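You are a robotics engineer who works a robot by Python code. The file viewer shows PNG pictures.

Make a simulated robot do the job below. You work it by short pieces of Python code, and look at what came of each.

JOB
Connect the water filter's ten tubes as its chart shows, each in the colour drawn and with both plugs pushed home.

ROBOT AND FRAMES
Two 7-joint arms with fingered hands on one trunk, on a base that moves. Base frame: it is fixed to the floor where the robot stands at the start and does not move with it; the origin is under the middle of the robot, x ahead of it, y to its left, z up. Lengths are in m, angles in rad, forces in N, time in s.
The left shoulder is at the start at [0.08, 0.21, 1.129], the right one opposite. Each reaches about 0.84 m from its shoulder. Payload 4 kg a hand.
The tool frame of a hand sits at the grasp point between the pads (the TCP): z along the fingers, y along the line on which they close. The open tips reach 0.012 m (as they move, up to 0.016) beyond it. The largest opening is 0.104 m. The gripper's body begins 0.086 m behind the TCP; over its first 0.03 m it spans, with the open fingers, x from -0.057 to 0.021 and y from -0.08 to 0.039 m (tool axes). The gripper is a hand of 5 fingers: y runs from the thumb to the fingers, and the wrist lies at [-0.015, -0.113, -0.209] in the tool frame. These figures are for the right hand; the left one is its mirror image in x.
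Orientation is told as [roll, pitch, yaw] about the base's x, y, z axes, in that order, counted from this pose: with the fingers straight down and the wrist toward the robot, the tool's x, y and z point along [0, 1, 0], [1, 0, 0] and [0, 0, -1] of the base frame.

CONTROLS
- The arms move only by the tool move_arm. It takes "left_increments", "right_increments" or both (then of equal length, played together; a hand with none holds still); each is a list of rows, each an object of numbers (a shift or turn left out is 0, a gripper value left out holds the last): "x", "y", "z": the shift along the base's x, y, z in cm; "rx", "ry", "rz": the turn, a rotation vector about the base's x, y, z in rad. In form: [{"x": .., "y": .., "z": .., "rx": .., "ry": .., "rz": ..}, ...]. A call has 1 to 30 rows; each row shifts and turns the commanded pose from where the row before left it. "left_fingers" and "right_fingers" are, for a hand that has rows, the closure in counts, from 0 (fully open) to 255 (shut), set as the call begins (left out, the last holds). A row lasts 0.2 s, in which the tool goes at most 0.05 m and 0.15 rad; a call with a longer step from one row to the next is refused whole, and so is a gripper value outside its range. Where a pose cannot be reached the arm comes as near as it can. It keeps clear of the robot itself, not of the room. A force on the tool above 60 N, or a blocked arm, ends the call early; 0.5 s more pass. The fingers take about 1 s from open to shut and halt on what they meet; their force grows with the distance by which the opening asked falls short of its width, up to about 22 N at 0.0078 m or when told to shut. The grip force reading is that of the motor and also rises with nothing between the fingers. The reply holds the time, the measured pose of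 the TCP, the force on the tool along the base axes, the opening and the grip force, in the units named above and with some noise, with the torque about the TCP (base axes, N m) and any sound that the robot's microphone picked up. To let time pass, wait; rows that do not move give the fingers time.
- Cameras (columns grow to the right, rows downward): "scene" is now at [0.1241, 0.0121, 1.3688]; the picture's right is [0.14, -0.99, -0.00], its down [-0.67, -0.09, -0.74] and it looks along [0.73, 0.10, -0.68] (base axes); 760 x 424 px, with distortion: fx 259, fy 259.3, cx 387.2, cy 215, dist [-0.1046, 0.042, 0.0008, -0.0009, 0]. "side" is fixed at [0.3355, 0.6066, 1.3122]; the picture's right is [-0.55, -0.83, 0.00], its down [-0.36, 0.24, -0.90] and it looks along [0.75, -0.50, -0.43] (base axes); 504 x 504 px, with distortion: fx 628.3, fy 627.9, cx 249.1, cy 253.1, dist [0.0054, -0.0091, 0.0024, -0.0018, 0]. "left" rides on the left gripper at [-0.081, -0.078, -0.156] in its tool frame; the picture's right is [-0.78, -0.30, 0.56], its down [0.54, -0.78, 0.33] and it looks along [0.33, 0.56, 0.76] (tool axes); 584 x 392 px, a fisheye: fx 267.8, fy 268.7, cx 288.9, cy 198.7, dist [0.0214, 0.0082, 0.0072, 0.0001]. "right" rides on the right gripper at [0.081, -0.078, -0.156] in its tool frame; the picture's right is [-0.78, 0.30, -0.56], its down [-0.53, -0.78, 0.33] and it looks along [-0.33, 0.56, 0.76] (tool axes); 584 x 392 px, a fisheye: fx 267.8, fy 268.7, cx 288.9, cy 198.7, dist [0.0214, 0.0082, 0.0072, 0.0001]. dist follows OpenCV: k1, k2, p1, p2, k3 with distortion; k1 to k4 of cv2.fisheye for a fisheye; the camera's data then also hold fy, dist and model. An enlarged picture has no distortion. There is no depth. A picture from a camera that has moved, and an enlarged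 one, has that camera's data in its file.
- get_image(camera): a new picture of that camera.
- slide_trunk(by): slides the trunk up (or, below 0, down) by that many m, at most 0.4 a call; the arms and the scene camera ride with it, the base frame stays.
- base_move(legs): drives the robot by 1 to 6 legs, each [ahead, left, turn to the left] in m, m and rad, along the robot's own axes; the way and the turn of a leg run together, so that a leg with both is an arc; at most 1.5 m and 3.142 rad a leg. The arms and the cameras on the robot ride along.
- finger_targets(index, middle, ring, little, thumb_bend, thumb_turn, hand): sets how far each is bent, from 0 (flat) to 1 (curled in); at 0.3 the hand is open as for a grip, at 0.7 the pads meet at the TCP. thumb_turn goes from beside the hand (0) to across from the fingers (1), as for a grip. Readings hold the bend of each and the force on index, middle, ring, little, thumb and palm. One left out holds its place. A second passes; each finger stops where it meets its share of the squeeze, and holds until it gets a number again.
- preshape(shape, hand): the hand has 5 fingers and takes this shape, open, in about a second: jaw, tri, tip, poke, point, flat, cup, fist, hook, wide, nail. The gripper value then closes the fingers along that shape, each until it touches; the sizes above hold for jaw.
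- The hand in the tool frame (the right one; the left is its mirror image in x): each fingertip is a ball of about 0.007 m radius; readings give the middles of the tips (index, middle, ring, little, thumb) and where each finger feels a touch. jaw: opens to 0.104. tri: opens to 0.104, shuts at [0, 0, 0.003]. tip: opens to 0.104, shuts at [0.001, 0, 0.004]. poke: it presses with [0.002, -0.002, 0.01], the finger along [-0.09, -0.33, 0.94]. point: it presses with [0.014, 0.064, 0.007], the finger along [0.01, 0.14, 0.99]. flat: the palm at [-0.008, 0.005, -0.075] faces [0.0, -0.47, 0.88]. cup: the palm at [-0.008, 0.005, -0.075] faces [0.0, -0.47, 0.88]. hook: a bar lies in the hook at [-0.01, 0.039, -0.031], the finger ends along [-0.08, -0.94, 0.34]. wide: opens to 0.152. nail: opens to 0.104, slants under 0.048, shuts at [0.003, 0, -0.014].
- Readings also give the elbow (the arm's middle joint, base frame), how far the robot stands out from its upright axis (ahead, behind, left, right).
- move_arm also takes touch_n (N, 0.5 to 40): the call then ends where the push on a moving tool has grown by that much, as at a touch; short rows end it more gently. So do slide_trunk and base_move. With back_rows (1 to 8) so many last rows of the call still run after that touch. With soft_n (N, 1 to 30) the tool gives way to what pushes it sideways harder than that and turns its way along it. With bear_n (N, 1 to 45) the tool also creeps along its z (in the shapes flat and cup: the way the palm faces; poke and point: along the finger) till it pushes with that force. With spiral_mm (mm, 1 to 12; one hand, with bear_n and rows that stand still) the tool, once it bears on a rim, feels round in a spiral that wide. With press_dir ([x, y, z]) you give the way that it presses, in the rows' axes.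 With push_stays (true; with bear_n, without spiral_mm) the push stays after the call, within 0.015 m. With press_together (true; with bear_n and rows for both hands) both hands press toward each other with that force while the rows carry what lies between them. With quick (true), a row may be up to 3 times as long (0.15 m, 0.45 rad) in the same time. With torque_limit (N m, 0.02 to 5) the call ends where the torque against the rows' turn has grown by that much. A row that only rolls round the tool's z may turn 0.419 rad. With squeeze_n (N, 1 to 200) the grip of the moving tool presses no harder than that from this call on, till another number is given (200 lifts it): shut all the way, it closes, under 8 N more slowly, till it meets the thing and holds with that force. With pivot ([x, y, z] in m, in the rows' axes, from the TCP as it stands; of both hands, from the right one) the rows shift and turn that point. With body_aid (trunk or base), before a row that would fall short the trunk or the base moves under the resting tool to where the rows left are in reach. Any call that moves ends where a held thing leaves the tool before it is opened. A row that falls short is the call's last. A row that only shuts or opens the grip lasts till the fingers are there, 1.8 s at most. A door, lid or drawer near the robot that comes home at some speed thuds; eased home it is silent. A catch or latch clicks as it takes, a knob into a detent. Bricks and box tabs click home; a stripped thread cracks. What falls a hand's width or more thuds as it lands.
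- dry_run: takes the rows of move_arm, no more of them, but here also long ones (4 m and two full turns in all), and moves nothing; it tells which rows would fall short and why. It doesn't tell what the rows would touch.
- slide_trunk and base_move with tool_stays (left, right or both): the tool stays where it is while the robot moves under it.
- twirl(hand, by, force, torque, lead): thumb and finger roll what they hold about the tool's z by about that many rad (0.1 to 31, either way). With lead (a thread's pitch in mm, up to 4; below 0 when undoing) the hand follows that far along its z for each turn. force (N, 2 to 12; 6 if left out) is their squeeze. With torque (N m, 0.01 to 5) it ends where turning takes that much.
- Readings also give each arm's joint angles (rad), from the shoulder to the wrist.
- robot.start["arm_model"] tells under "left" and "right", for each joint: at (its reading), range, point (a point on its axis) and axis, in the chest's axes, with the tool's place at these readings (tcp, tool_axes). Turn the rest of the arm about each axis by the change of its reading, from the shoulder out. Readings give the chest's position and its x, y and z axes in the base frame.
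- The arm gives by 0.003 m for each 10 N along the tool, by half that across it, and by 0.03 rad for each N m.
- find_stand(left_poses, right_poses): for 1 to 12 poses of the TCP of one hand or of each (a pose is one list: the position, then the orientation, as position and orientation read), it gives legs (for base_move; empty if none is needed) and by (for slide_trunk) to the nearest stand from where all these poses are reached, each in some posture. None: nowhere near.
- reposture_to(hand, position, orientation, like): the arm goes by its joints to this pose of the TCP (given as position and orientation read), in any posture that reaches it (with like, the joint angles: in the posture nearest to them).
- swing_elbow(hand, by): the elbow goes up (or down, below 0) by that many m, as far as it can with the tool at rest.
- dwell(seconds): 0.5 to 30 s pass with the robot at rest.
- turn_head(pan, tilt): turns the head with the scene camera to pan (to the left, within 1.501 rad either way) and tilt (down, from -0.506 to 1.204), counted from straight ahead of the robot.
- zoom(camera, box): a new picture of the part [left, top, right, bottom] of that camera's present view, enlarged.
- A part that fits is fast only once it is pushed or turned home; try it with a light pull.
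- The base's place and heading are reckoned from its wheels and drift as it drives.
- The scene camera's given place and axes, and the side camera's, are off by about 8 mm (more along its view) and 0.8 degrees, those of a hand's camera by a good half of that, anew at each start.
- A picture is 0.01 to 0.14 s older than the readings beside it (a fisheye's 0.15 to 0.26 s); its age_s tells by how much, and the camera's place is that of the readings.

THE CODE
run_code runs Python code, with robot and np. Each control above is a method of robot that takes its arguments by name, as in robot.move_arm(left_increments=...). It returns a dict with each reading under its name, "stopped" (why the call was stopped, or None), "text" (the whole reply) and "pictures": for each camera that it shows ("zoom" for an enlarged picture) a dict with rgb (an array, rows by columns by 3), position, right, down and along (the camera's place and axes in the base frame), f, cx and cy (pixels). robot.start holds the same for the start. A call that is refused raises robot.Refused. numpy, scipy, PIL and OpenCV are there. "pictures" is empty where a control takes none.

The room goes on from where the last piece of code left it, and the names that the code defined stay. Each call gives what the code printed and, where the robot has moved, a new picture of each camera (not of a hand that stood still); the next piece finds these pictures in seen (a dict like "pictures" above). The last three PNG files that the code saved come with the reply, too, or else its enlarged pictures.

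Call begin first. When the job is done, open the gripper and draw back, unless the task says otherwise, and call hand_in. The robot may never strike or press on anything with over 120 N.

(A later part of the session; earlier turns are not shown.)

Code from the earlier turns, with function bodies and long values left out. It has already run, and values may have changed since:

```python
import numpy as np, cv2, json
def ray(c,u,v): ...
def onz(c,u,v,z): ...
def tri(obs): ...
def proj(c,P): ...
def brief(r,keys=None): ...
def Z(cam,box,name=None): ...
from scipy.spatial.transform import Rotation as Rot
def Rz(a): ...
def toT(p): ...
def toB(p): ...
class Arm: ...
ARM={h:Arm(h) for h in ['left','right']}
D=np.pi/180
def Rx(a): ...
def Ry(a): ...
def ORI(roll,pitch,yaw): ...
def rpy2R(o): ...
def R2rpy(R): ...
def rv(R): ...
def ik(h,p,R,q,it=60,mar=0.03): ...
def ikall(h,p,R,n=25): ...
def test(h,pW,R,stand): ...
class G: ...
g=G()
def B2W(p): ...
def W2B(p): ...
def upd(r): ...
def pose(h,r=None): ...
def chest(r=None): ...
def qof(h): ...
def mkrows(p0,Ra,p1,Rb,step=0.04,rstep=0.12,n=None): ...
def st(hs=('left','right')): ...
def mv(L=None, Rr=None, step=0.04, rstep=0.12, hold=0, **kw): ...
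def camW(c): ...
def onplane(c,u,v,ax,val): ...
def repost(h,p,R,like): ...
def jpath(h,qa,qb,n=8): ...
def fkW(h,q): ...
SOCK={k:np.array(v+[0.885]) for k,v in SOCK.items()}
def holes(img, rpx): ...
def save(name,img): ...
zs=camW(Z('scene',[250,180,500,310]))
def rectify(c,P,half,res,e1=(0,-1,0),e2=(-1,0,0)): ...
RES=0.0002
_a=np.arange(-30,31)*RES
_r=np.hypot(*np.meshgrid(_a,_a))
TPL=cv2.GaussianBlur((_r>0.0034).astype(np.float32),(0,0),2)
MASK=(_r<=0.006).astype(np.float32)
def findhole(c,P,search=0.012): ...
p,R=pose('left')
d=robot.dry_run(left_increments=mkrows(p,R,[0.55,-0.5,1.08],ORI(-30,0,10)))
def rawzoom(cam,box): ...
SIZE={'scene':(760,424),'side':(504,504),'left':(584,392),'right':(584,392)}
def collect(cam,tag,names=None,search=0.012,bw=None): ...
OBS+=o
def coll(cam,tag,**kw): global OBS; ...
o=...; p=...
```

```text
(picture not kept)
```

```python
for i,(p,o) in enumerate([([0.62,-0.86,1.05],(-25,5,15)),([0.62,-0.72,1.02],(20,10,35)),([0.66,-0.70,1.0],(45,10,-45))]):
    r=mv(Rr=(p,ORI(*o)),hold=2);st('right')
    coll('right','r%d'%(i+5),search=0.012)
r=mv(Rr=[([0.62,-0.85,1.18],ORI(30,0,-20)),([0.62,-1.0,1.22],ORI(30,0,-20))]);st('right')
for i,(p,o) in enumerate([([0.58,-0.55,1.12],(-40,0,20)),([0.55,-0.58,1.08],(-20,0,10)),([0.52,-0.66,1.05],(-30,10,30)),([0.62,-0.64,1.05],(-45,15,0)),([0.55,-0.54,1.08],(0,5,0)),([0.62,-0.53,1.05],(25,5,-15)),([0.62,-0.66,1.02],(-20,10,-35)),([0.66,-0.68,1.0],(-45,10,45))]):
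    r=mv(L=(p,ORI(*o)),hold=2);st('left')
    coll('left','l%d'%i,search=0.012)
r=mv(L=[([0.62,-0.5,1.15],ORI(-30,0,20)),([0.62,-0.38,1.15],ORI(-30,0,20))]);st()
for i,(pan,tilt) in enumerate([(0,1.0),(0.3,0.8),(-0.35,1.1)]):
    r=upd(robot.turn_head(pan=pan,tilt=tilt));coll('scene','s%d'%(i+1),search=0.017)
r=upd(robot.turn_head(pan=0,tilt=1.0))
save('a',np.zeros((8,8,3),np.uint8))
```

```text
R [ 0.6193 -0.8624  1.0493] [-25.    5.4  14.8] F [-0.7  0.1  0.5] gap 0.017 grip 0.0 q [ 0.56  1.78 -1.95  1.9   0.93 -1.26  1.14] elb [ 0.45 -1.08  1.38]
r5 11 [ 3.4 -1.9  0. ]
R [ 0.6207 -0.7184  1.0207] [20.   9.6 35. ] F [ 0.8 -0.6 -0.6] gap 0.017 grip 0.3 q [ 0.58  1.42 -1.72  1.53  1.54 -0.85  0.46] elb [ 0.45 -1.09  1.27]
r6 11 [3.4 0.6 0. ]
R [ 0.6602 -0.7016  0.9985] [ 45.   10.1 -45. ] F [ 0.2 -0.  -0.3] gap 0.017 grip 0.1 q [ 0.5   0.84 -1.61  1.75  0.05 -1.34  2.42] elb [ 0.4  -1.04  1.12]
r7 6 [1.3 4.7 0. ]
R [ 0.6209 -0.999   1.2208] [ 29.9   0.2 -20.1] F [ 0.5 -0.3 -0.8] gap 0.017 grip 0.1 q [ 1.4   1.38 -1.09  1.91  1.37 -1.3   0.97] elb [ 0.25 -1.21  1.25]
L [ 0.5798 -0.5495  1.1217] [-40.1  -0.3  20.3] F [ 0.4 -0.4 -0.3] gap 0.0222 grip 0.1 q [ 1.28  1.73 -1.87  2.27  0.59 -0.64  2.16] elb [ 0.27 -0.21  1.37]
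l0 5 [11.4  5.8  0. ]
L [ 0.5499 -0.5796  1.0785] [-20.1   0.2  10. ] F [ 0.1  0.3 -0.3] gap 0.0222 grip 0.0 q [ 0.98  1.71 -1.88  2.27  0.72 -0.97  1.92] elb [ 0.36 -0.24  1.37]
l1 16 [10.5  4.5  0. ]
L [ 0.5197 -0.6607  1.0509] [-30.  10.  30.] F [0.8 0.2 0.6] gap 0.0222 grip 0.1 q [ 0.61  1.44 -1.84  2.27  0.62 -1.44  2.52] elb [ 0.44 -0.31  1.27]
l2 16 [10.   6.9  0. ]
L [ 0.621  -0.6407  1.0502] [-45.   15.2  -0.1] F [-0.8  0.3  0.1] gap 0.0222 grip 0.1 q [ 0.87  1.64 -1.98  1.78  1.6  -0.37  1.22] elb [ 0.39 -0.25  1.33]
l3 5 [11.2  1.7  0. ]
L [ 0.5494 -0.54    1.0805] [-0.2  4.8  0.2] F [ 0.4 -0.4  0.7] gap 0.0222 grip 0.1 q [ 0.95  1.74 -1.68  2.18  1.09 -1.22  1.36] elb [ 0.36 -0.24  1.36]
l4 15 [9.5 6.9 0. ]
L [ 0.6195 -0.5308  1.0498] [ 25.3   5.2 -15.3] F [-0.5 -0.8  0.8] gap 0.0222 grip 0.0 q [ 0.62  1.77 -1.9   1.92  0.93 -1.27  1.07] elb [ 0.44 -0.31  1.37]
l5 7 [10.   5.7  0. ]
L [ 0.6203 -0.661   1.0221] [-20.2  10.  -34.8] F [-0.4 -0.7  0.2] gap 0.0222 grip 0.1 q [ 0.65  1.41 -1.69  1.53  1.59 -0.9   0.37] elb [ 0.43 -0.29  1.26]
l6 12 [ 7.9 -1.7  0. ]
L [ 0.6625 -0.678   0.996 ] [-44.9   9.8  45. ] F [ 0.5 -1.2  0.2] gap 0.0222 grip 0.1 q [ 0.61  0.82 -1.62  1.79  0.06 -1.3   2.34] elb [ 0.38 -0.35  1.11]
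l7 1 [12.5  8.4  0. ]
L [ 0.6176 -0.3808  1.1509] [-30.1   0.4  20.1] F [-0.4  0.2  0.6] gap 0.0222 grip 0.1 q [ 1.52  1.35 -1.34  1.89  1.37 -1.06  0.85] elb [ 0.2  -0.2   1.24]
R [ 0.6223 -0.9989  1.2214] [ 29.9   0.2 -20.2] F [-0.1  0.2  0.7] gap 0.017 grip 0.0 q [ 1.39  1.39 -1.07  1.9   1.37 -1.31  0.97] elb [ 0.25 -1.21  1.24]
s1 20 [10.9  1.8  0. ]
s2 19 [14.7  8.2  0. ]
s3 20 [ 7.2 -3.4  0. ]
at 120 s; pictures: scene, right, left, side, a.png
```

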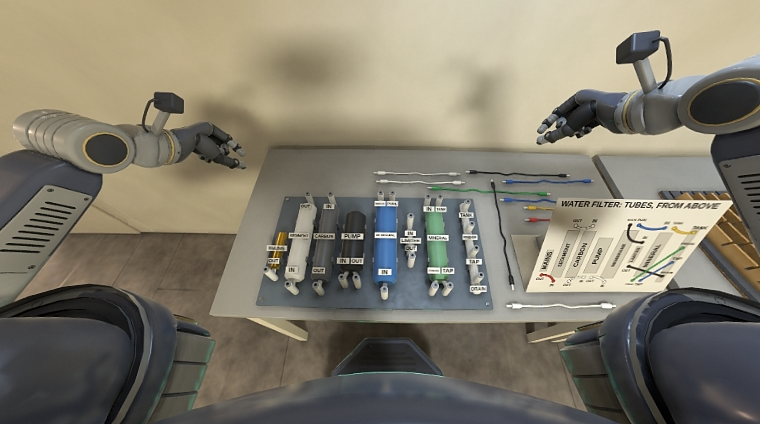

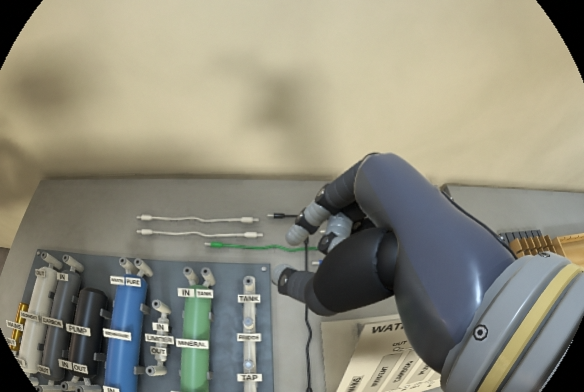

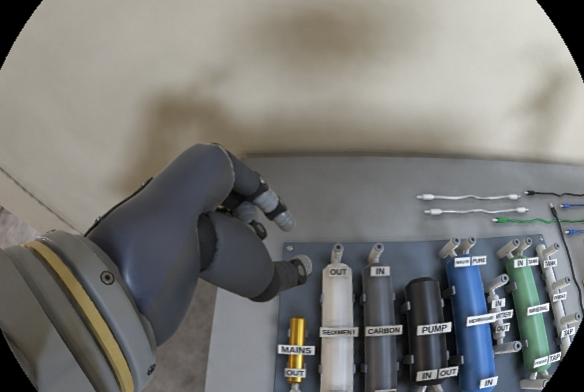

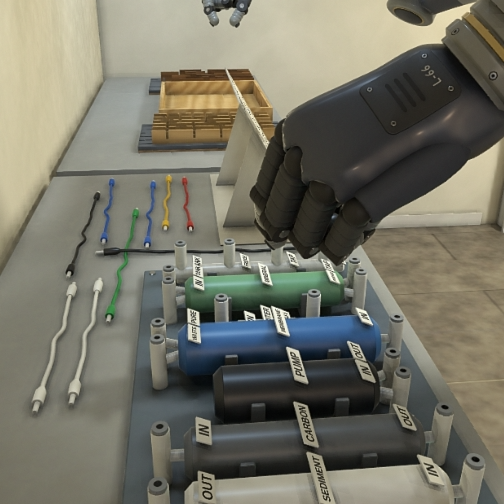

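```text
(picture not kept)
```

```python
from scipy.optimize import least_squares
CAMS=['scene','side','left','right'];NAMES=list(SOCK)
def applycorr(c,x):
    d=dict(c);M=np.stack([c['right'],c['down'],c['along']],1);U,_,V=np.linalg.svd(M);M=U@V
    d['position']=np.array(c['position'])+M@x[:3];M2=M@Rot.from_rotvec(x[3:6]).as_matrix()
    d['right'],d['down'],d['along']=M2.T
    if len(x)>6:
        d['f']=c['f']*(1+x[6]);d['fy']=c.get('fy',c['f'])*(1+x[6])
    return d
def BA(OBS,nx=6):
    cs=[camW(o['c']) for o in OBS]
    Ms=np.array([np.stack([c['right'],c['down'],c['along']],1) for c in cs]);U,_,V=np.linalg.svd(Ms);Ms=U@V
    Ps=np.array([c['position'] for c in cs]);xy=np.array([[(o['uv'][0]-c['cx'])/c['f'],(o['uv'][1]-c['cy'])/c['f']] for o,c in zip(OBS,cs)])
    ci=np.array([CAMS.index(o['cam']) for o in OBS]);ni=np.array([NAMES.index(o['name']) for o in OBS])
    def res(x,full=False):
        X=x[:4*nx].reshape(4,nx);L=x[4*nx:].reshape(-1,3)
        q=np.einsum('nji,nj->ni',Ms,L[ni]-Ps)-X[ci,:3]
        q=np.einsum('nji,nj->ni',Rot.from_rotvec(X[:,3:6]).as_matrix()[ci],q)
        s=1+X[ci,6:7] if nx>6 else 1
        e=(q[:,:2]/q[:,2:]*s-xy)*q[:,2:]*1000
        if full: return e
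        return np.r_[e.ravel(),X[:,:3].ravel()/0.02,X[:,3:].ravel()/0.03]
    x0=np.r_[np.zeros(4*nx),np.array([SOCK[k] for k in NAMES]).ravel()]
    s=least_squares(res,x0,loss='soft_l1',f_scale=1.0,x_scale=0.01)
    return s.x[:4*nx].reshape(4,nx),s.x[4*nx:].reshape(-1,3),res(s.x,True)
for nx in (6,7):
    X,L,e=BA(OBS,nx)
    print(nx,'rms',e.std());print(np.c_[X[:,:3]*1000,X[:,3:6]/D,X[:,6:]])
    for t in dict.fromkeys(o['tag'] for o in OBS):
        m=np.array([o['tag']==t for o in OBS]);print(t,m.sum(),e[m].mean(0).round(2),e[m].std(0).round(2),end=' | ')
    print()
    if nx==6:
        for k,l in zip(NAMES,L): print(k,l)
```

```text
6 rms 0.5892221832513742
[[ -2.2575   4.0555 -19.0036  -0.1013  -0.1452  -0.248 ]
 [  1.6751   5.6657 -11.74     0.0614  -0.502   -0.5991]
 [ -1.2147   4.8292  -5.3108  -0.1583   0.1789  -0.1201]
 [ -3.4583  -0.1571   1.7892   0.5757  -0.014    0.2704]]
s0 20 [ 0.02 -0.03] [0.08 0.09] | r0 15 [-0.05 -0.28] [0.21 0.11] | d0 19 [0. 0.] [0.07 0.17] | r1 14 [-0.24 -0.29] [0.22 0.12] | r2 15 [-0.84 -0.03] [0.24 0.24] | r3 9 [ 0.59 -0.21] [0.42 0.46] | r4 14 [0.65 0.71] [0.53 0.31] | r5 11 [0.54 0.2 ] [0.18 0.31] | r6 11 [-0.76 -0.12] [0.52 0.35] | r7 6 [1.66 0.3 ] [1.45 0.52] | l0 5 [ 0.97 -0.17] [0.5  0.16] | l1 16 [-0.54  0.14] [0.3  0.21] | l2 16 [-0.34 -0.28] [0.28 0.2 ] | l3 5 [-0.14  1.07] [0.19 0.12] | l4 15 [ 1.15 -0.58] [0.38 0.4 ] | l5 7 [0.85 0.45] [0.21 0.66] | l6 12 [-0.77  0.5 ] [0.75 1.05] | l7 1 [-0.68  1.04] [0. 0.] | s1 20 [-0.1  -0.08] [0.07 0.07] | s2 19 [ 0.02 -0.02] [0.12 0.08] | s3 20 [0.06 0.13] [0.09 0.11] | 
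mainO [ 0.4672 -0.3684  0.8835]
sedI [ 0.4288 -0.4381  0.8835]
carO [ 0.4283 -0.5128  0.8838]
pumI [ 0.4507 -0.5788  0.8841]
pumO [ 0.4503 -0.6168  0.8844]
memI [ 0.42   -0.6923  0.8843]
sedO [ 0.7241 -0.4398  0.8842]
carI [ 0.7235 -0.5146  0.8843]
memW [ 0.7291 -0.6751  0.8847]
memP [ 0.7288 -0.7131  0.8848]
minI [ 0.7161 -0.8266  0.8848]
minK [ 0.7157 -0.8644  0.8851]
TANK [ 0.6972 -0.9509  0.8852]
FRIDGE [ 0.6176 -0.9502  0.8847]
TAP [ 0.5378 -0.9498  0.8852]
DRAIN [ 0.4582 -0.9492  0.8853]
limI [ 0.6438 -0.7684  0.8845]
limO [ 0.5141 -0.7675  0.8847]
minF [ 0.431  -0.8248  0.8851]
minT [ 0.4308 -0.8626  0.8853]
7 rms 0.5809140245202404
[[ -2.4111   3.5382 -17.9567  -0.1462  -0.1349  -0.2487  -0.0012]
 [  0.2335   5.9472 -11.7539   0.0653  -0.4254  -0.7281  -0.0007]
 [ -1.2517   4.6468  -6.1629  -0.1904   0.1908  -0.116    0.0036]
 [ -3.4045  -0.4339   0.8077   0.5278  -0.0291   0.2662   0.0041]]
s0 20 [ 0.02 -0.03] [0.07 0.08] | r0 15 [-0.09 -0.19] [0.19 0.12] | d0 19 [-0.  0.] [0.06 0.16] | r1 14 [-0.25 -0.28] [0.2  0.17] | r2 15 [-0.78 -0.07] [0.19 0.19] | r3 9 [ 0.59 -0.19] [0.29 0.45] | r4 14 [0.6  0.71] [0.49 0.36] | r5 11 [0.54 0.14] [0.25 0.32] | r6 11 [-0.78 -0.15] [0.52 0.35] | r7 6 [1.78 0.29] [1.3  0.42] | l0 5 [ 1.03 -0.14] [0.49 0.14] | l1 16 [-0.53  0.14] [0.27 0.19] | l2 16 [-0.35 -0.29] [0.23 0.17] | l3 5 [0.   1.21] [0.23 0.09] | l4 15 [ 1.18 -0.58] [0.33 0.43] | l5 7 [0.82 0.41] [0.47 0.81] | l6 12 [-0.74  0.48] [0.64 1.  ] | l7 1 [-0.72  0.96] [0. 0.] | s1 20 [-0.1  -0.08] [0.07 0.07] | s2 19 [ 0.02 -0.01] [0.09 0.07] | s3 20 [0.06 0.12] [0.09 0.09] |
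at 120 s; pictures: none, as the robot has not moved
```

```python
QT={'r0':[1.25,0.88,-1.01,2.35,0.97,-1.54,1.24],'r1':[0.93,1.59,-1.7,2.29,0.8,-1.19,1.84],'r2':[0.52,1.29,-1.78,2.22,0.56,-1.57,2.48],'r3':[0.87,1.47,-1.86,1.77,1.39,-0.51,1.31],'r4':[0.87,1.76,-1.72,2.19,1.06,-1.24,1.48],
'r5':[0.56,1.78,-1.95,1.9,0.93,-1.26,1.14],'r6':[0.58,1.42,-1.72,1.53,1.54,-0.85,0.46],'r7':[0.5,0.84,-1.61,1.75,0.05,-1.34,2.42],
'l0':[1.28,1.73,-1.87,2.27,0.59,-0.64,2.16],'l1':[0.98,1.71,-1.88,2.27,0.72,-0.97,1.92],'l2':[0.61,1.44,-1.84,2.27,0.62,-1.44,2.52],'l3':[0.87,1.64,-1.98,1.78,1.6,-0.37,1.22],'l4':[0.95,1.74,-1.68,2.18,1.09,-1.22,1.36],'l5':[0.62,1.77,-1.9,1.92,0.93,-1.27,1.07],'l6':[0.65,1.41,-1.69,1.53,1.59,-0.9,0.37],'l7':[0.61,0.82,-1.62,1.79,0.06,-1.3,2.34]}
for o in OBS:
    if o['tag'] in QT: o['q']=np.array(QT[o['tag']])
    o['cW']=camW(o['c'])
def twists(h,q,pos):
    # 6x7: shift of a point riding with the tool at pos (relative to chest), and turn, per joint offset; chest axes ~ W axes
    p,R,pts,axs,_=ARM[h].fk(q)
    cam=p+R@pos
    return np.cross(axs,cam-pts).T,axs.T
CAMT={'right':np.array([0.081,-0.078,-0.156]),'left':np.array([-0.081,-0.078,-0.156])}
def BA2(OBS,sj=0.004):
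    cs=[o['cW'] for o in OBS];n=len(OBS)
    Ms=np.array([np.stack([c['right'],c['down'],c['along']],1) for c in cs]);U,_,V=np.linalg.svd(Ms);Ms=U@V
    Ps=np.array([c['position'] for c in cs]);xy=np.array([[(o['uv'][0]-c['cx'])/c['f'],(o['uv'][1]-c['cy'])/c['f']] for o,c in zip(OBS,cs)])
    ci=np.array([CAMS.index(o['cam']) for o in OBS]);ni=np.array([NAMES.index(o['name']) for o in OBS])
    Jv=np.zeros((n,3,14));Jw=np.zeros((n,3,14))
    for i,o in enumerate(OBS):
        if 'q' in o:
            k=0 if o['cam']=='left' else 7
            Jv[i,:,k:k+7],Jw[i,:,k:k+7]=twists(o['cam'],o['q'],CAMT[o['cam']])
    def res(x,full=False):
        X=x[:24].reshape(4,6);dq=x[24:38];L=x[38:].reshape(-1,3)
        d=L[ni]-Ps-Jv@dq;d=d-np.cross(Jw@dq,d)
        q=np.einsum('nji,nj->ni',Ms,d)-X[ci,:3]
        q=np.einsum('nji,nj->ni',Rot.from_rotvec(X[:,3:6]).as_matrix()[ci],q)
        e=(q[:,:2]/q[:,2:]-xy)*q[:,2:]*1000
        if full: return e
        return np.r_[e.ravel(),X[:,:3].ravel()/0.008,X[:,3:].ravel()/0.014,dq/sj,(L[:,2]-L[:,2].mean())*3000]
    x0=np.r_[np.zeros(38),np.array([SOCK[k] for k in NAMES]).ravel()]
    s=least_squares(res,x0,loss='soft_l1',f_scale=1.0,x_scale=0.01)
    X,dq,L,e=s.x[:24].reshape(4,6),s.x[24:38],s.x[38:].reshape(-1,3),res(s.x,True)
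    print('rms',e.std());print(np.c_[X[:,:3]*1000,X[:,3:6]/D]);print(dq.reshape(2,7)*1000)
    for t in dict.fromkeys(o['tag'] for o in OBS):
        m=np.array([o['tag']==t for o in OBS]);print(t,m.sum(),e[m].mean(0).round(2),e[m].std(0).round(2),end=' | ')
    print()
    return X,dq,L
X,dq,L=BA2(OBS,0.01)
print(L[[0,6,12,15]])
```

```text
rms 0.5102640944783156
[[ -2.4201   3.5514 -18.1083  -0.1428  -0.1748  -0.2885]
 [  2.3497   4.9559 -11.9689  -0.0854  -0.6091  -0.6668]
 [ -0.7151   3.4104  -5.8128  -0.1741   0.1682  -0.1566]
 [ -3.3604  -1.1397   3.0953   0.438   -0.0726   0.2531]]
[[ 2.2803 -3.0634 -4.8303 -2.4657 -2.5389  2.4885 -2.2378]
 [-1.0056 -0.7285  0.3965 -0.3757 -1.2023  0.0594 -0.9147]]
s0 20 [ 0.04 -0.06] [0.12 0.06] | r0 15 [-0.06 -0.19] [0.2  0.18] | d0 19 [0. 0.] [0.08 0.05] | r1 14 [-0.19 -0.07] [0.19 0.12] | r2 15 [-0.6 -0. ] [0.18 0.25] | r3 9 [ 0.86 -0.41] [0.21 0.42] | r4 14 [0.47 0.69] [0.41 0.24] | r5 11 [ 0.18 -0.12] [0.18 0.28] | r6 11 [-0.71 -0.27] [0.62 0.33] | r7 6 [1.38 0.64] [1.23 0.46] | l0 5 [ 0.56 -0.13] [0.13 0.1 ] | l1 16 [-0.89  0.2 ] [0.2  0.27] | l2 16 [-0.01 -0.27] [0.17 0.26] | l3 5 [0.88 1.66] [0.06 0.14] | l4 15 [ 0.8  -0.18] [0.39 0.45] | l5 7 [0.18 0.06] [0.13 0.31] | l6 12 [-0.63 -0.13] [0.57 0.68] | l7 1 [0.06 0.19] [0. 0.] | s1 20 [-0.07 -0.11] [0.1  0.08] | s2 19 [0.   0.08] [0.09 0.06] | s3 20 [0.02 0.09] [0.1  0.07] | 
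[[ 0.4672 -0.3683  0.8832]
 [ 0.7243 -0.4391  0.8832]
 [ 0.6987 -0.9507  0.8832]
 [ 0.4592 -0.9495  0.8832]]
at 120 s; pictures: none, as the robot has not moved
```

```python
X,L,e=BA(OBS,6)
CORR={c:X[i] for i,c in enumerate(CAMS)}
zm=L[:,2].mean()
for k,l in zip(NAMES,L): SOCK[k]=l.copy()
def camC(raw,cam): return applycorr(camW(raw),CORR[cam])
def zoomat(cam,P,px=None,full=None):
    c=full or camC(robot.get_image(camera=cam)['pictures'][cam],cam);W,H=SIZE[cam]
    u,v=proj(c,P)[0];bw=px or {'scene':127,'side':84,'left':98,'right':98}[cam];bh=bw*H/W if cam=='scene' else bw
    x0=np.clip(u-bw/2,0,W-bw);y0=np.clip(v-bh/2,0,H-bh)
    return camC(rawzoom(cam,[x0,y0,x0+bw,y0+bh]),cam)
fl=camC(seen['left'],'left')
for i in range(8):
    z=zoomat('left',SOCK['carI'],full=fl);f=findhole(z,SOCK['carI'],0.005)
    print(z['position'],z['along'],f[1],(f[0]-SOCK['carI'])*1000,z['age_s'])
    if i>2:
        r=upd(robot.dwell(seconds=0.5));print('    ',r['left_position'],r['left_orientation'],r['left_joint angles'])
save('a',np.zeros((8,8,3),np.uint8))
```

```text
[ 0.5359 -0.3998  1.3301] [ 0.5473  0.1004 -0.8309] [263.7998 267.3755] [ 1.0581 -0.6873  0.    ] 0.206
[ 0.5359 -0.3998  1.3301] [ 0.5473  0.1004 -0.8309] [263.7972 267.3736] [ 1.0588 -0.6865  0.    ] 0.206
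[ 0.5359 -0.3998  1.3301] [ 0.5473  0.1004 -0.8309] [263.7971 267.3779] [ 1.0572 -0.6862  0.    ] 0.206
[ 0.5359 -0.3998  1.3301] [ 0.5473  0.1004 -0.8309] [263.8002 267.376 ] [ 1.0579 -0.6874  0.    ] 0.206
     [0.6155, 0.3835, 1.151] [-0.523, 0.005, 1.462] [1.525, 1.349, -1.337, 1.892, 1.365, -1.056, 0.852]
[ 0.5359 -0.3998  1.3301] [ 0.5472  0.1004 -0.8309] [263.731  267.4139] [ 1.0242 -0.6704  0.    ] 0.215
     [0.6155, 0.3835, 1.151] [-0.523, 0.005, 1.462] [1.525, 1.349, -1.337, 1.892, 1.365, -1.056, 0.852]
[ 0.536  -0.3998  1.3301] [ 0.5472  0.1003 -0.8309] [263.7693 267.4112] [ 1.1186 -0.6626  0.    ] 0.191
     [0.6155, 0.3835, 1.151] [-0.523, 0.005, 1.462] [1.525, 1.349, -1.337, 1.892, 1.365, -1.056, 0.852]
[ 0.536  -0.3998  1.3301] [ 0.5472  0.1003 -0.8309] [263.737  267.3938] [ 1.125  -0.6526  0.    ] 0.2
     [0.6155, 0.3835, 1.151] [-0.523, 0.005, 1.462] [1.525, 1.349, -1.337, 1.892, 1.365, -1.056, 0.852]
[ 0.536  -0.3998  1.3301] [ 0.5472  0.1003 -0.8309] [263.786  267.4052] [ 1.1209 -0.6686  0.    ] 0.21
     [0.6155, 0.3835, 1.151] [-0.523, 0.005, 1.462] [1.525, 1.349, -1.337, 1.892, 1.365, -1.056, 0.852]
at 122 s; pictures: scene, side, a.png
```

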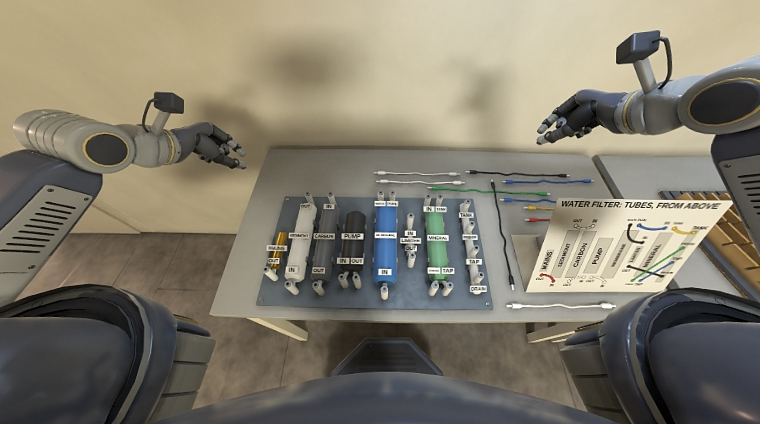

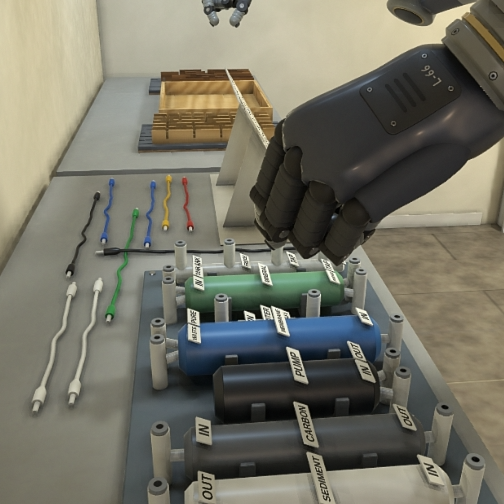

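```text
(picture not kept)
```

```python
def grab(cam): return camC(robot.get_image(camera=cam)['pictures'][cam],cam)
def zoombox(cam,pts,mar=10,full=None):
    c=full or grab(cam);W,H=SIZE[cam];uv=proj(c,pts)
    lo=uv.min(0)-mar;hi=uv.max(0)+mar;lo=np.maximum(lo,0);hi=np.minimum(hi,[W,H])
    return camC(rawzoom(cam,[lo[0],lo[1],hi[0],hi[1]]),cam)
def topview(c,X0,X1,Y0,Y1,z,res=0.0005,grid=0.05):
    xs=np.arange(X1,X0,-res);ys=np.arange(Y1,Y0,-res);YY,XX=np.meshgrid(ys,xs)
    uv=proj(c,np.c_[XX.ravel(),YY.ravel(),np.full(XX.size,z)]).reshape(*XX.shape,2).astype(np.float32)
    im=cv2.remap(c['rgb'],uv[...,0],uv[...,1],cv2.INTER_CUBIC)
    if grid:
        for x in np.arange(np.ceil(X0/grid)*grid,X1,grid):
            v=int(round((X1-x)/res));cv2.line(im,(0,v),(8,v),(255,255,0),1);cv2.putText(im,'%.2f'%x,(10,v+4),0,0.35,(255,255,0),1,cv2.LINE_AA)
        for y in np.arange(np.ceil(Y0/grid)*grid,Y1,grid):
            u=int(round((Y1-y)/res));cv2.line(im,(u,0),(u,8),(255,255,0),1);cv2.putText(im,'%.2f'%y,(u-18,20),0,0.35,(255,255,0),1,cv2.LINE_AA)
    return im
fs=grab('scene');fd=grab('side')
a=zoomat('scene',[0.86,-0.70,0.80],full=fs);b=zoomat('side',[0.86,-0.70,0.80],full=fd)
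c_=zoomat('scene',[0.86,-1.0,0.80],full=fs)
save('a',a['rgb']);save('b',b['rgb']);save('c',c_['rgb'])
```

```text
at 122 s; pictures: a.png, b.png, c.png
```

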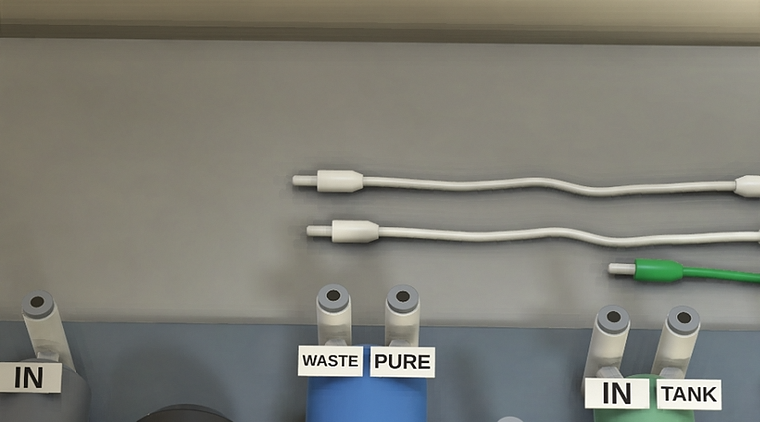

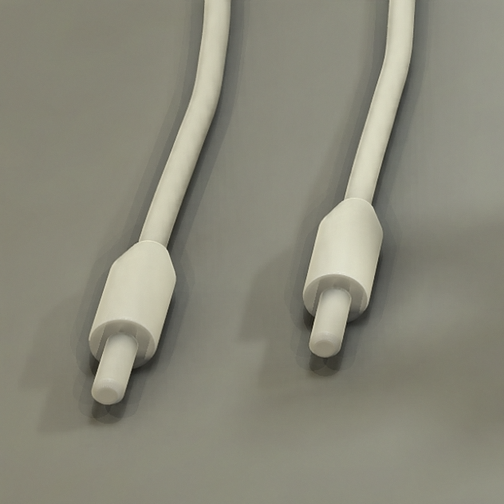

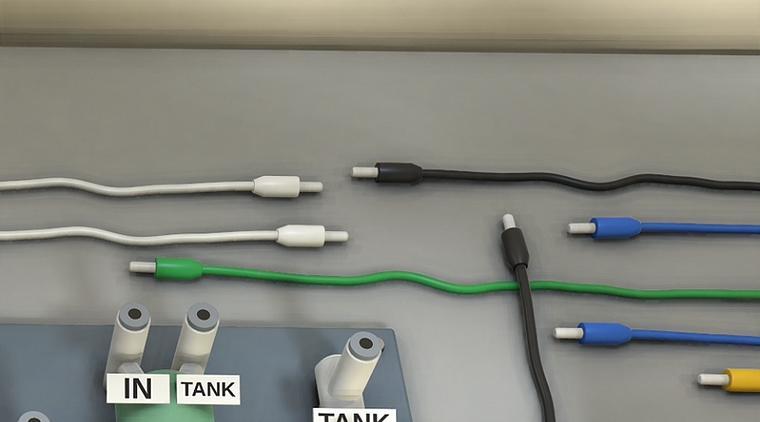

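```python
for pa,pb in [((292,180),(106,395)),((317,181),(122,340)),((363,182),(153,246)),((307,231),(323,349)),((332,231),(336,296)),((379,231),(358,204))]:
    print(tri([(a,*pa),(b,*pb)]))
zt=0.797
for uv in [(292,180),(317,181),(352,181),(363,182)]: print(onz(a,*uv,zt))
for uv in [(322,187),(299,187),(265,186),(253,186),(348,236),(324,236),(277,236)]: print(onz(c_,*uv,zt))
zz=zoombox('scene',[[1.0,-0.6,0.79],[1.0,-1.6,0.79],[0.35,-1.6,0.79],[0.35,-0.6,0.79]],mar=0,full=fs)
save('a',topview(zz,0.33,1.03,-1.62,-0.62,zt,res=0.001))
```

```text
(array([ 0.8787, -0.6439,  0.809 ]), [0.0, 0.0])
(array([ 0.8782, -0.66  ,  0.8095]), [0.0004, 0.0004])
(array([ 0.8769, -0.6894,  0.8104]), [0.0005, 0.0005])
(array([ 0.8376, -0.6548,  0.8081]), [0.0001, 0.0001])
(array([ 0.8369, -0.6705,  0.8092]), [0.0001, 0.0001])
(array([ 0.8361, -0.6999,  0.8106]), [0.0001, 0.0001])
[ 0.8895 -0.6429  0.797 ]
[ 0.8888 -0.6592  0.797 ]
[ 0.889  -0.6819  0.797 ]
[ 0.8882 -0.6891  0.797 ]
[ 0.8871 -0.9756  0.797 ]
[ 0.8869 -0.9603  0.797 ]
[ 0.8876 -0.9379  0.797 ]
[ 0.8875 -0.9299  0.797 ]
[ 0.8453 -0.9864  0.797 ]
[ 0.8451 -0.9709  0.797 ]
[ 0.8448 -0.9404  0.797 ]
at 122 s; pictures: a.png
```

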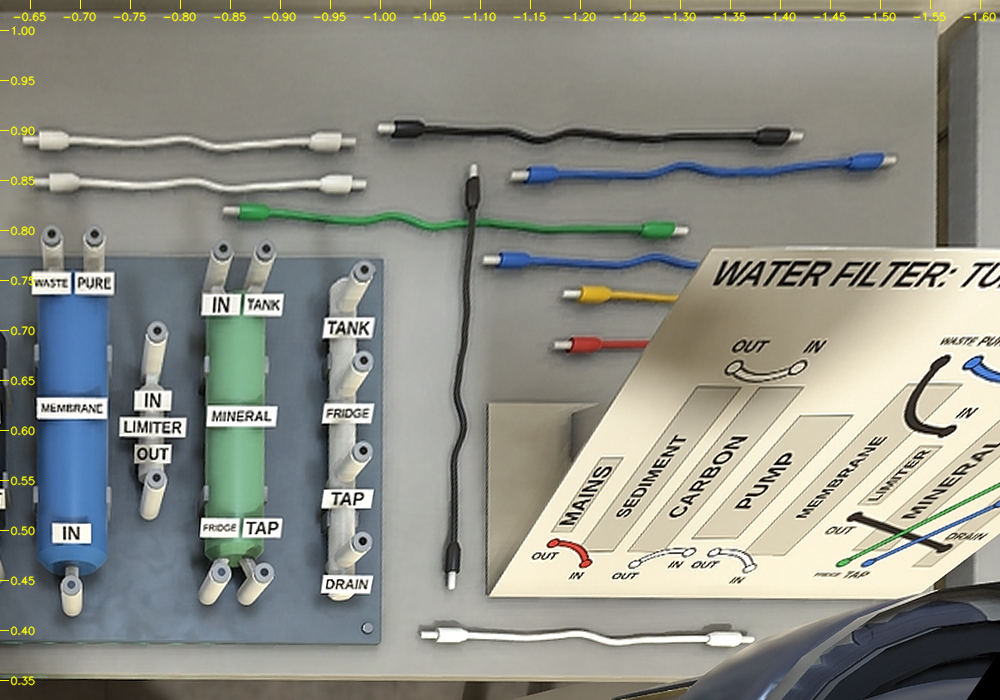

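```python
SIDEW={k:fd[k].copy() for k in ['position','right','down','along']}
def camC(raw,cam):
    if cam=='side':
        d=dict(raw);d.update(SIDEW);return d
    return applycorr(camW(raw),CORR[cam])
ZT=0.802;ZP=0.809
r=mv(L=([0.60,-0.40,1.33],ORI(-30,-30,20)),Rr=([0.62,-0.9,1.22],ORI(30,0,-20)));st()
fs=grab('scene');fd=grab('side')
a=camC(rawzoom('side',[170,50,370,250]),'side');save('a',a['rgb'])
b=camC(rawzoom('scene',[490,180,740,320]),'scene');save('b',b['rgb'])
p,R=pose('right')
c_=zoomat('scene',p+R@np.array([0,-0.05,-0.11]),px=230,full=fs);save('c',c_['rgb'])
```

```text
L [ 0.6028 -0.4012  1.3293] [-30.  -29.6  20.1] F [0.  0.6 0. ] gap 0.0222 grip 0.1 q [ 1.62  1.49 -0.97  2.14  1.28 -0.97  0.98] elb [ 0.18 -0.2   1.27]
R [ 0.6191 -0.9015  1.2183] [ 30.   -0.3 -19.8] F [-0.5 -0.5  0. ] gap 0.017 grip 0.0 q [ 1.18  1.44 -1.14  2.06  1.2  -1.34  1.35] elb [ 0.31 -1.2   1.26]
at 124 s; pictures: scene, right, left, side, a.png, b.png, c.png
```

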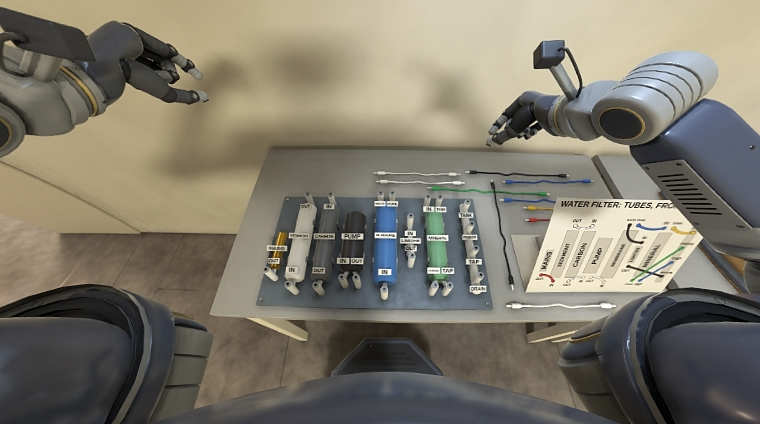

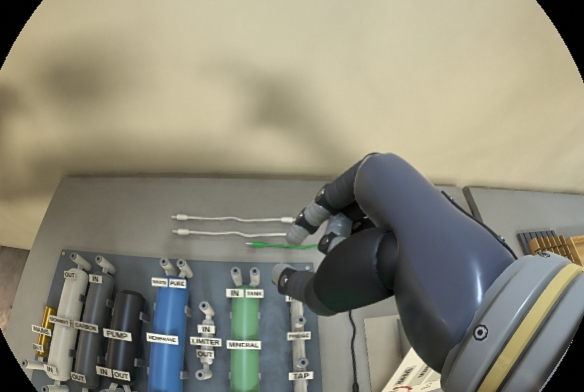

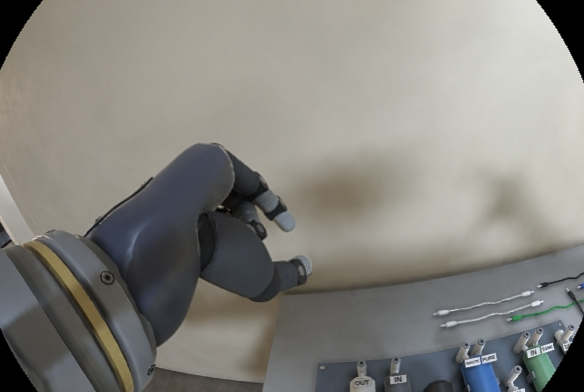

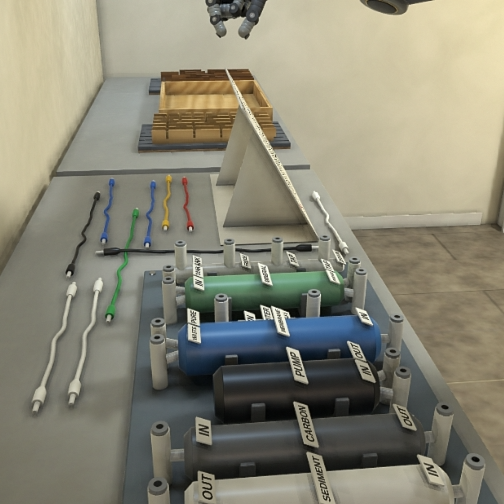

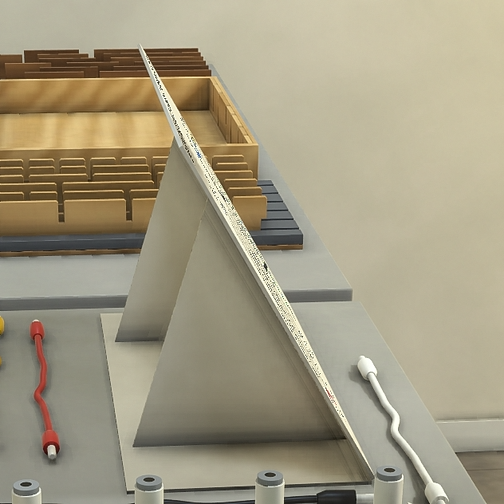

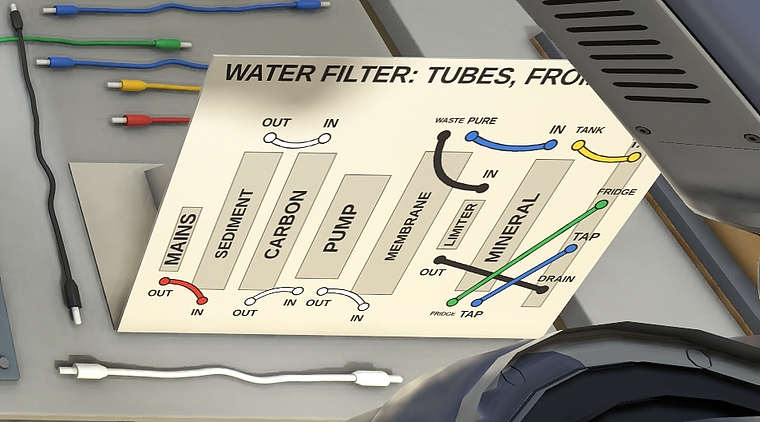

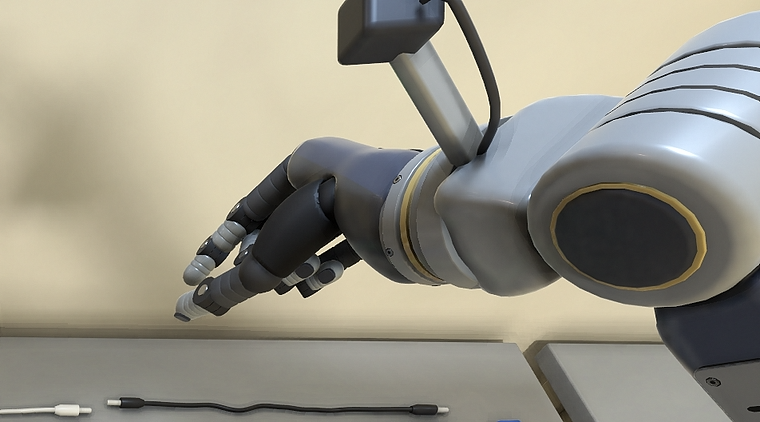

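```python
print('botL',onz(b,118,330,ZT+0.003),'topL',tri([(b,213,56),(a,178,143)]),'fin',tri([(b,145,167),(a,133,445)]),onz(a,116,341,ZT+0.003),'base',onz(b,69,163,ZT+0.003),onz(a,101,314,ZT+0.003))
print('apex',onplane(a,208,200,1,-1.19))
def chain(a,b,ra,rb,n): return [np.r_[np.array(a)+(np.array(b)-np.array(a))*s,ra+(rb-ra)*s] for s in np.linspace(0,1,n)]
def handspheres(h,gap=0.016):
    o=(gap-0.016)/2;S=[]
    S+=chain([0,0.015+o,0.004],[0.002,0.026+o*0.7,-0.03],0.007,0.008,5)+chain([0.002,0.026+o*0.7,-0.03],[0.008,0.02,-0.078],0.008,0.011,5)
    S+=chain([0,-0.015-o,0.003],[0,-0.029-o*0.8,-0.015],0.007,0.01,4)+chain([0,-0.029-o*0.8,-0.015],[0,-0.038-o*0.4,-0.048],0.009,0.012,4)+chain([0,-0.038-o*0.4,-0.048],[0,-0.042,-0.095],0.013,0.018,4)
    for x,z,y in [(-0.011,-0.029,0.034),(-0.029,-0.034,0.032),(-0.047,-0.045,0.024)]:
        S+=chain([x,y,z],[x*0.9,0.002,z-0.002],0.008,0.0075,4)+chain([x,y,z],[x,y-0.012,-0.08],0.008,0.011,4)
    for x in (0.002,-0.018,-0.038): S+=chain([x,0.008,-0.09],[x*0.6-0.006,-0.035,-0.125],0.02,0.026,3)
    S+=chain([-0.015,-0.05,-0.128],[-0.015,-0.113,-0.209],0.038,0.044,5)
    S+=[np.r_[0.085,-0.085,-0.166,0.029]]+chain([0.07,-0.085,-0.166],[0.02,-0.08,-0.165],0.012,0.012,3)+[np.r_[0.085,-0.105,-0.195,0.015]]
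    S=np.array(S)
    if h=='left': S[:,0]*=-1
    return S
def armspheres(h,q,c0,C0,gap=0.016,pR=None):
    p,R,pts,axs,_=ARM[h].fk(q);p=c0+C0@p;R=C0@R;pts=c0+pts@C0.T;axs=axs@C0.T
    if pR is not None: p,R=pR
    H=handspheres(h,gap);H=np.c_[p+H[:,:3]@R.T,H[:,3]]
    A=chain(pts[5]-axs[5]*0.03,pts[5]+axs[5]*0.03,0.045,0.045,3)+chain(pts[5],pts[4],0.052,0.05,6)+chain(pts[4],pts[3],0.05,0.055,3)+chain(pts[3]-axs[3]*0.03,pts[3]+axs[3]*0.03,0.055,0.055,2)+chain(pts[3],pts[1],0.055,0.06,6)
    return H,np.array(A)
def drawS(c,S,im,col=(255,255,0)):
    dep=(S[:,:3]-c['position'])@c['along'];uv=proj(c,S[:,:3])
    for (u,v),d,r_ in zip(uv,dep,S[:,3]):
        if d>0.03 and abs(u)<5000 and abs(v)<5000: cv2.circle(im,(int(u),int(v)),int(c['f']*r_/d),col,1,cv2.LINE_AA)
    return im
c0,C0=chest();H,A=armspheres('right',qof('right'),c0,C0,pR=pose('right'))
save('c',drawS(c_,np.r_[H,A],c_['rgb'].copy()))
fl=grab('left');z=zoombox('left',H[:,:3],mar=10,full=fl) if False else None
save('a',drawS(fs,np.r_[H,A],fs['rgb'].copy()))
print(fkW('right',qof('right'))[0]-pose('right')[0],fkW('left',qof('left'))[0]-pose('left')[0])
```

```text
botL [ 0.4332 -1.1054  0.805 ] topL (array([ 0.5815, -1.1024,  1.0678]), [0.0018, 0.0018]) fin (array([ 0.6126, -1.1838,  0.8106]), [0.0021, 0.0021]) [ 0.6077 -1.445   0.805 ] base [ 0.622  -1.1039  0.805 ] [ 0.6173 -1.5266  0.805 ]
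apex [ 0.5511 -1.19    1.006 ]
[-0.0034  0.0013 -0.    ] [-0.0033  0.0021  0.0022]
at 124 s; pictures: c.png, a.png
```

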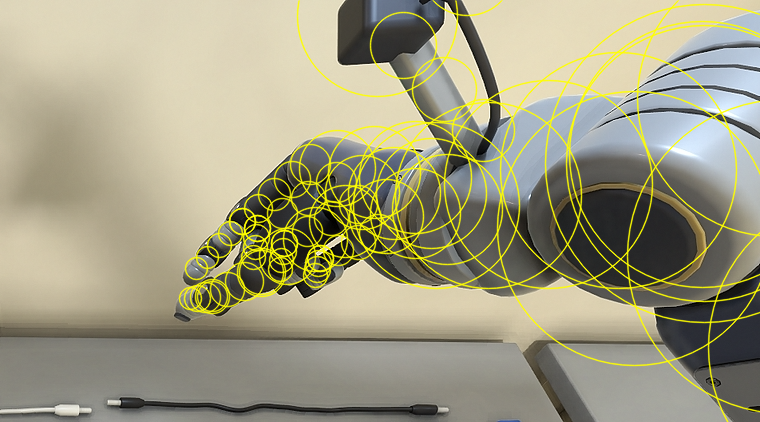

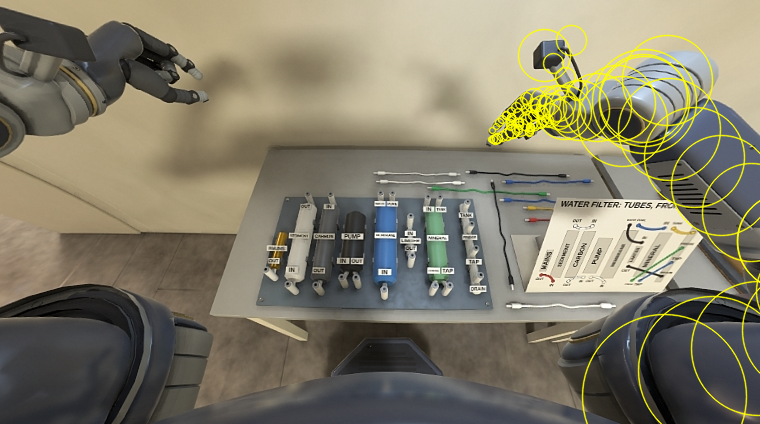

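```python
def tips(h):
    p,R=pose(h);return p+np.array(g.r[h+'_fingertips'])@R.T
def crop(c,P,half,out=380):
    # view of +-half metres about P, resampled to out px; returns a camera dict
    d=(np.array(P)-c['position'])@c['along'];u,v=proj(c,P)[0];s=out/(2*half*c['f']/d)
    M=np.array([[s,0,out/2-s*u],[0,s,out/2-s*v]])
    e=dict(c);e['rgb']=cv2.warpAffine(c['rgb'],M,(out,out),flags=cv2.INTER_CUBIC)
    e['f']=c['f']*s;e['fy']=c.get('fy',c['f'])*s;e['cx']=s*c['cx']+M[0,2];e['cy']=s*c['cy']+M[1,2]
    return e
def look(cam,P,half=0.035,out=380,full=None):
    c=full or grab(cam);W,H=SIZE[cam];P=np.array(P,float)
    d=P-c['position'];e1=np.cross(d,c['down']);e1/=np.linalg.norm(e1);e2=np.cross(d,e1);e2/=np.linalg.norm(e2)
    uv=proj(c,[P+half*(a*e1+b*e2) for a in(-1,1) for b in (-1,1)])
    u,v=proj(c,P)[0];ext=np.abs(uv-[u,v]).max()*2*1.1
    bw=max(ext*(W/H if cam=='scene' else 1),W/6);bh=bw*H/W if cam=='scene' else bw
    bh=min(bh,H);bw=min(bw,W)
    x0=np.clip(u-bw/2,0,W-bw);y0=np.clip(v-bh/2,0,H-bh)
    return crop(camC(rawzoom(cam,[x0,y0,x0+bw,y0+bh]),cam),P,half,out)
r=mv(Rr=([0.66,-0.80,1.03],ORI(45,0,-20)),hold=2);st()
T=tips('right');P=(T[0]+T[4])/2
V=[look(cam,P,0.04) for cam in ['scene','side','right']]
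save('a',np.hstack([drawS(v,np.c_[T,np.full(5,0.007)],v['rgb'].copy()) for v in V]))
c0,C0=chest();H,A=armspheres('right',qof('right'),c0,C0,pR=pose('right'))
V2=[look(cam,pose('right')[0]+pose('right')[1]@[-0.02,0,-0.04],0.07,500) for cam in ['scene','side']]
save('b',np.hstack([drawS(v,H[20:48],v['rgb'].copy()) for v in V2]))
```

```text
L [ 0.6025 -0.4011  1.3288] [-30.1 -29.7  20. ] F [ 0.3 -0.4  0.2] gap 0.0222 grip 0.1 q [ 1.62  1.5  -0.97  2.14  1.29 -0.96  0.98] elb [ 0.18 -0.2   1.27]
R [ 0.6591 -0.7976  1.0307] [ 45.    0.1 -19.8] F [-0.2 -0.9  0.1] gap 0.017 grip 0.1 q [ 1.11  0.84 -1.65  1.9   0.45 -0.83  1.51] elb [ 0.29 -1.12  1.11]
at 126 s; pictures: scene, right, side, a.png, b.png
```

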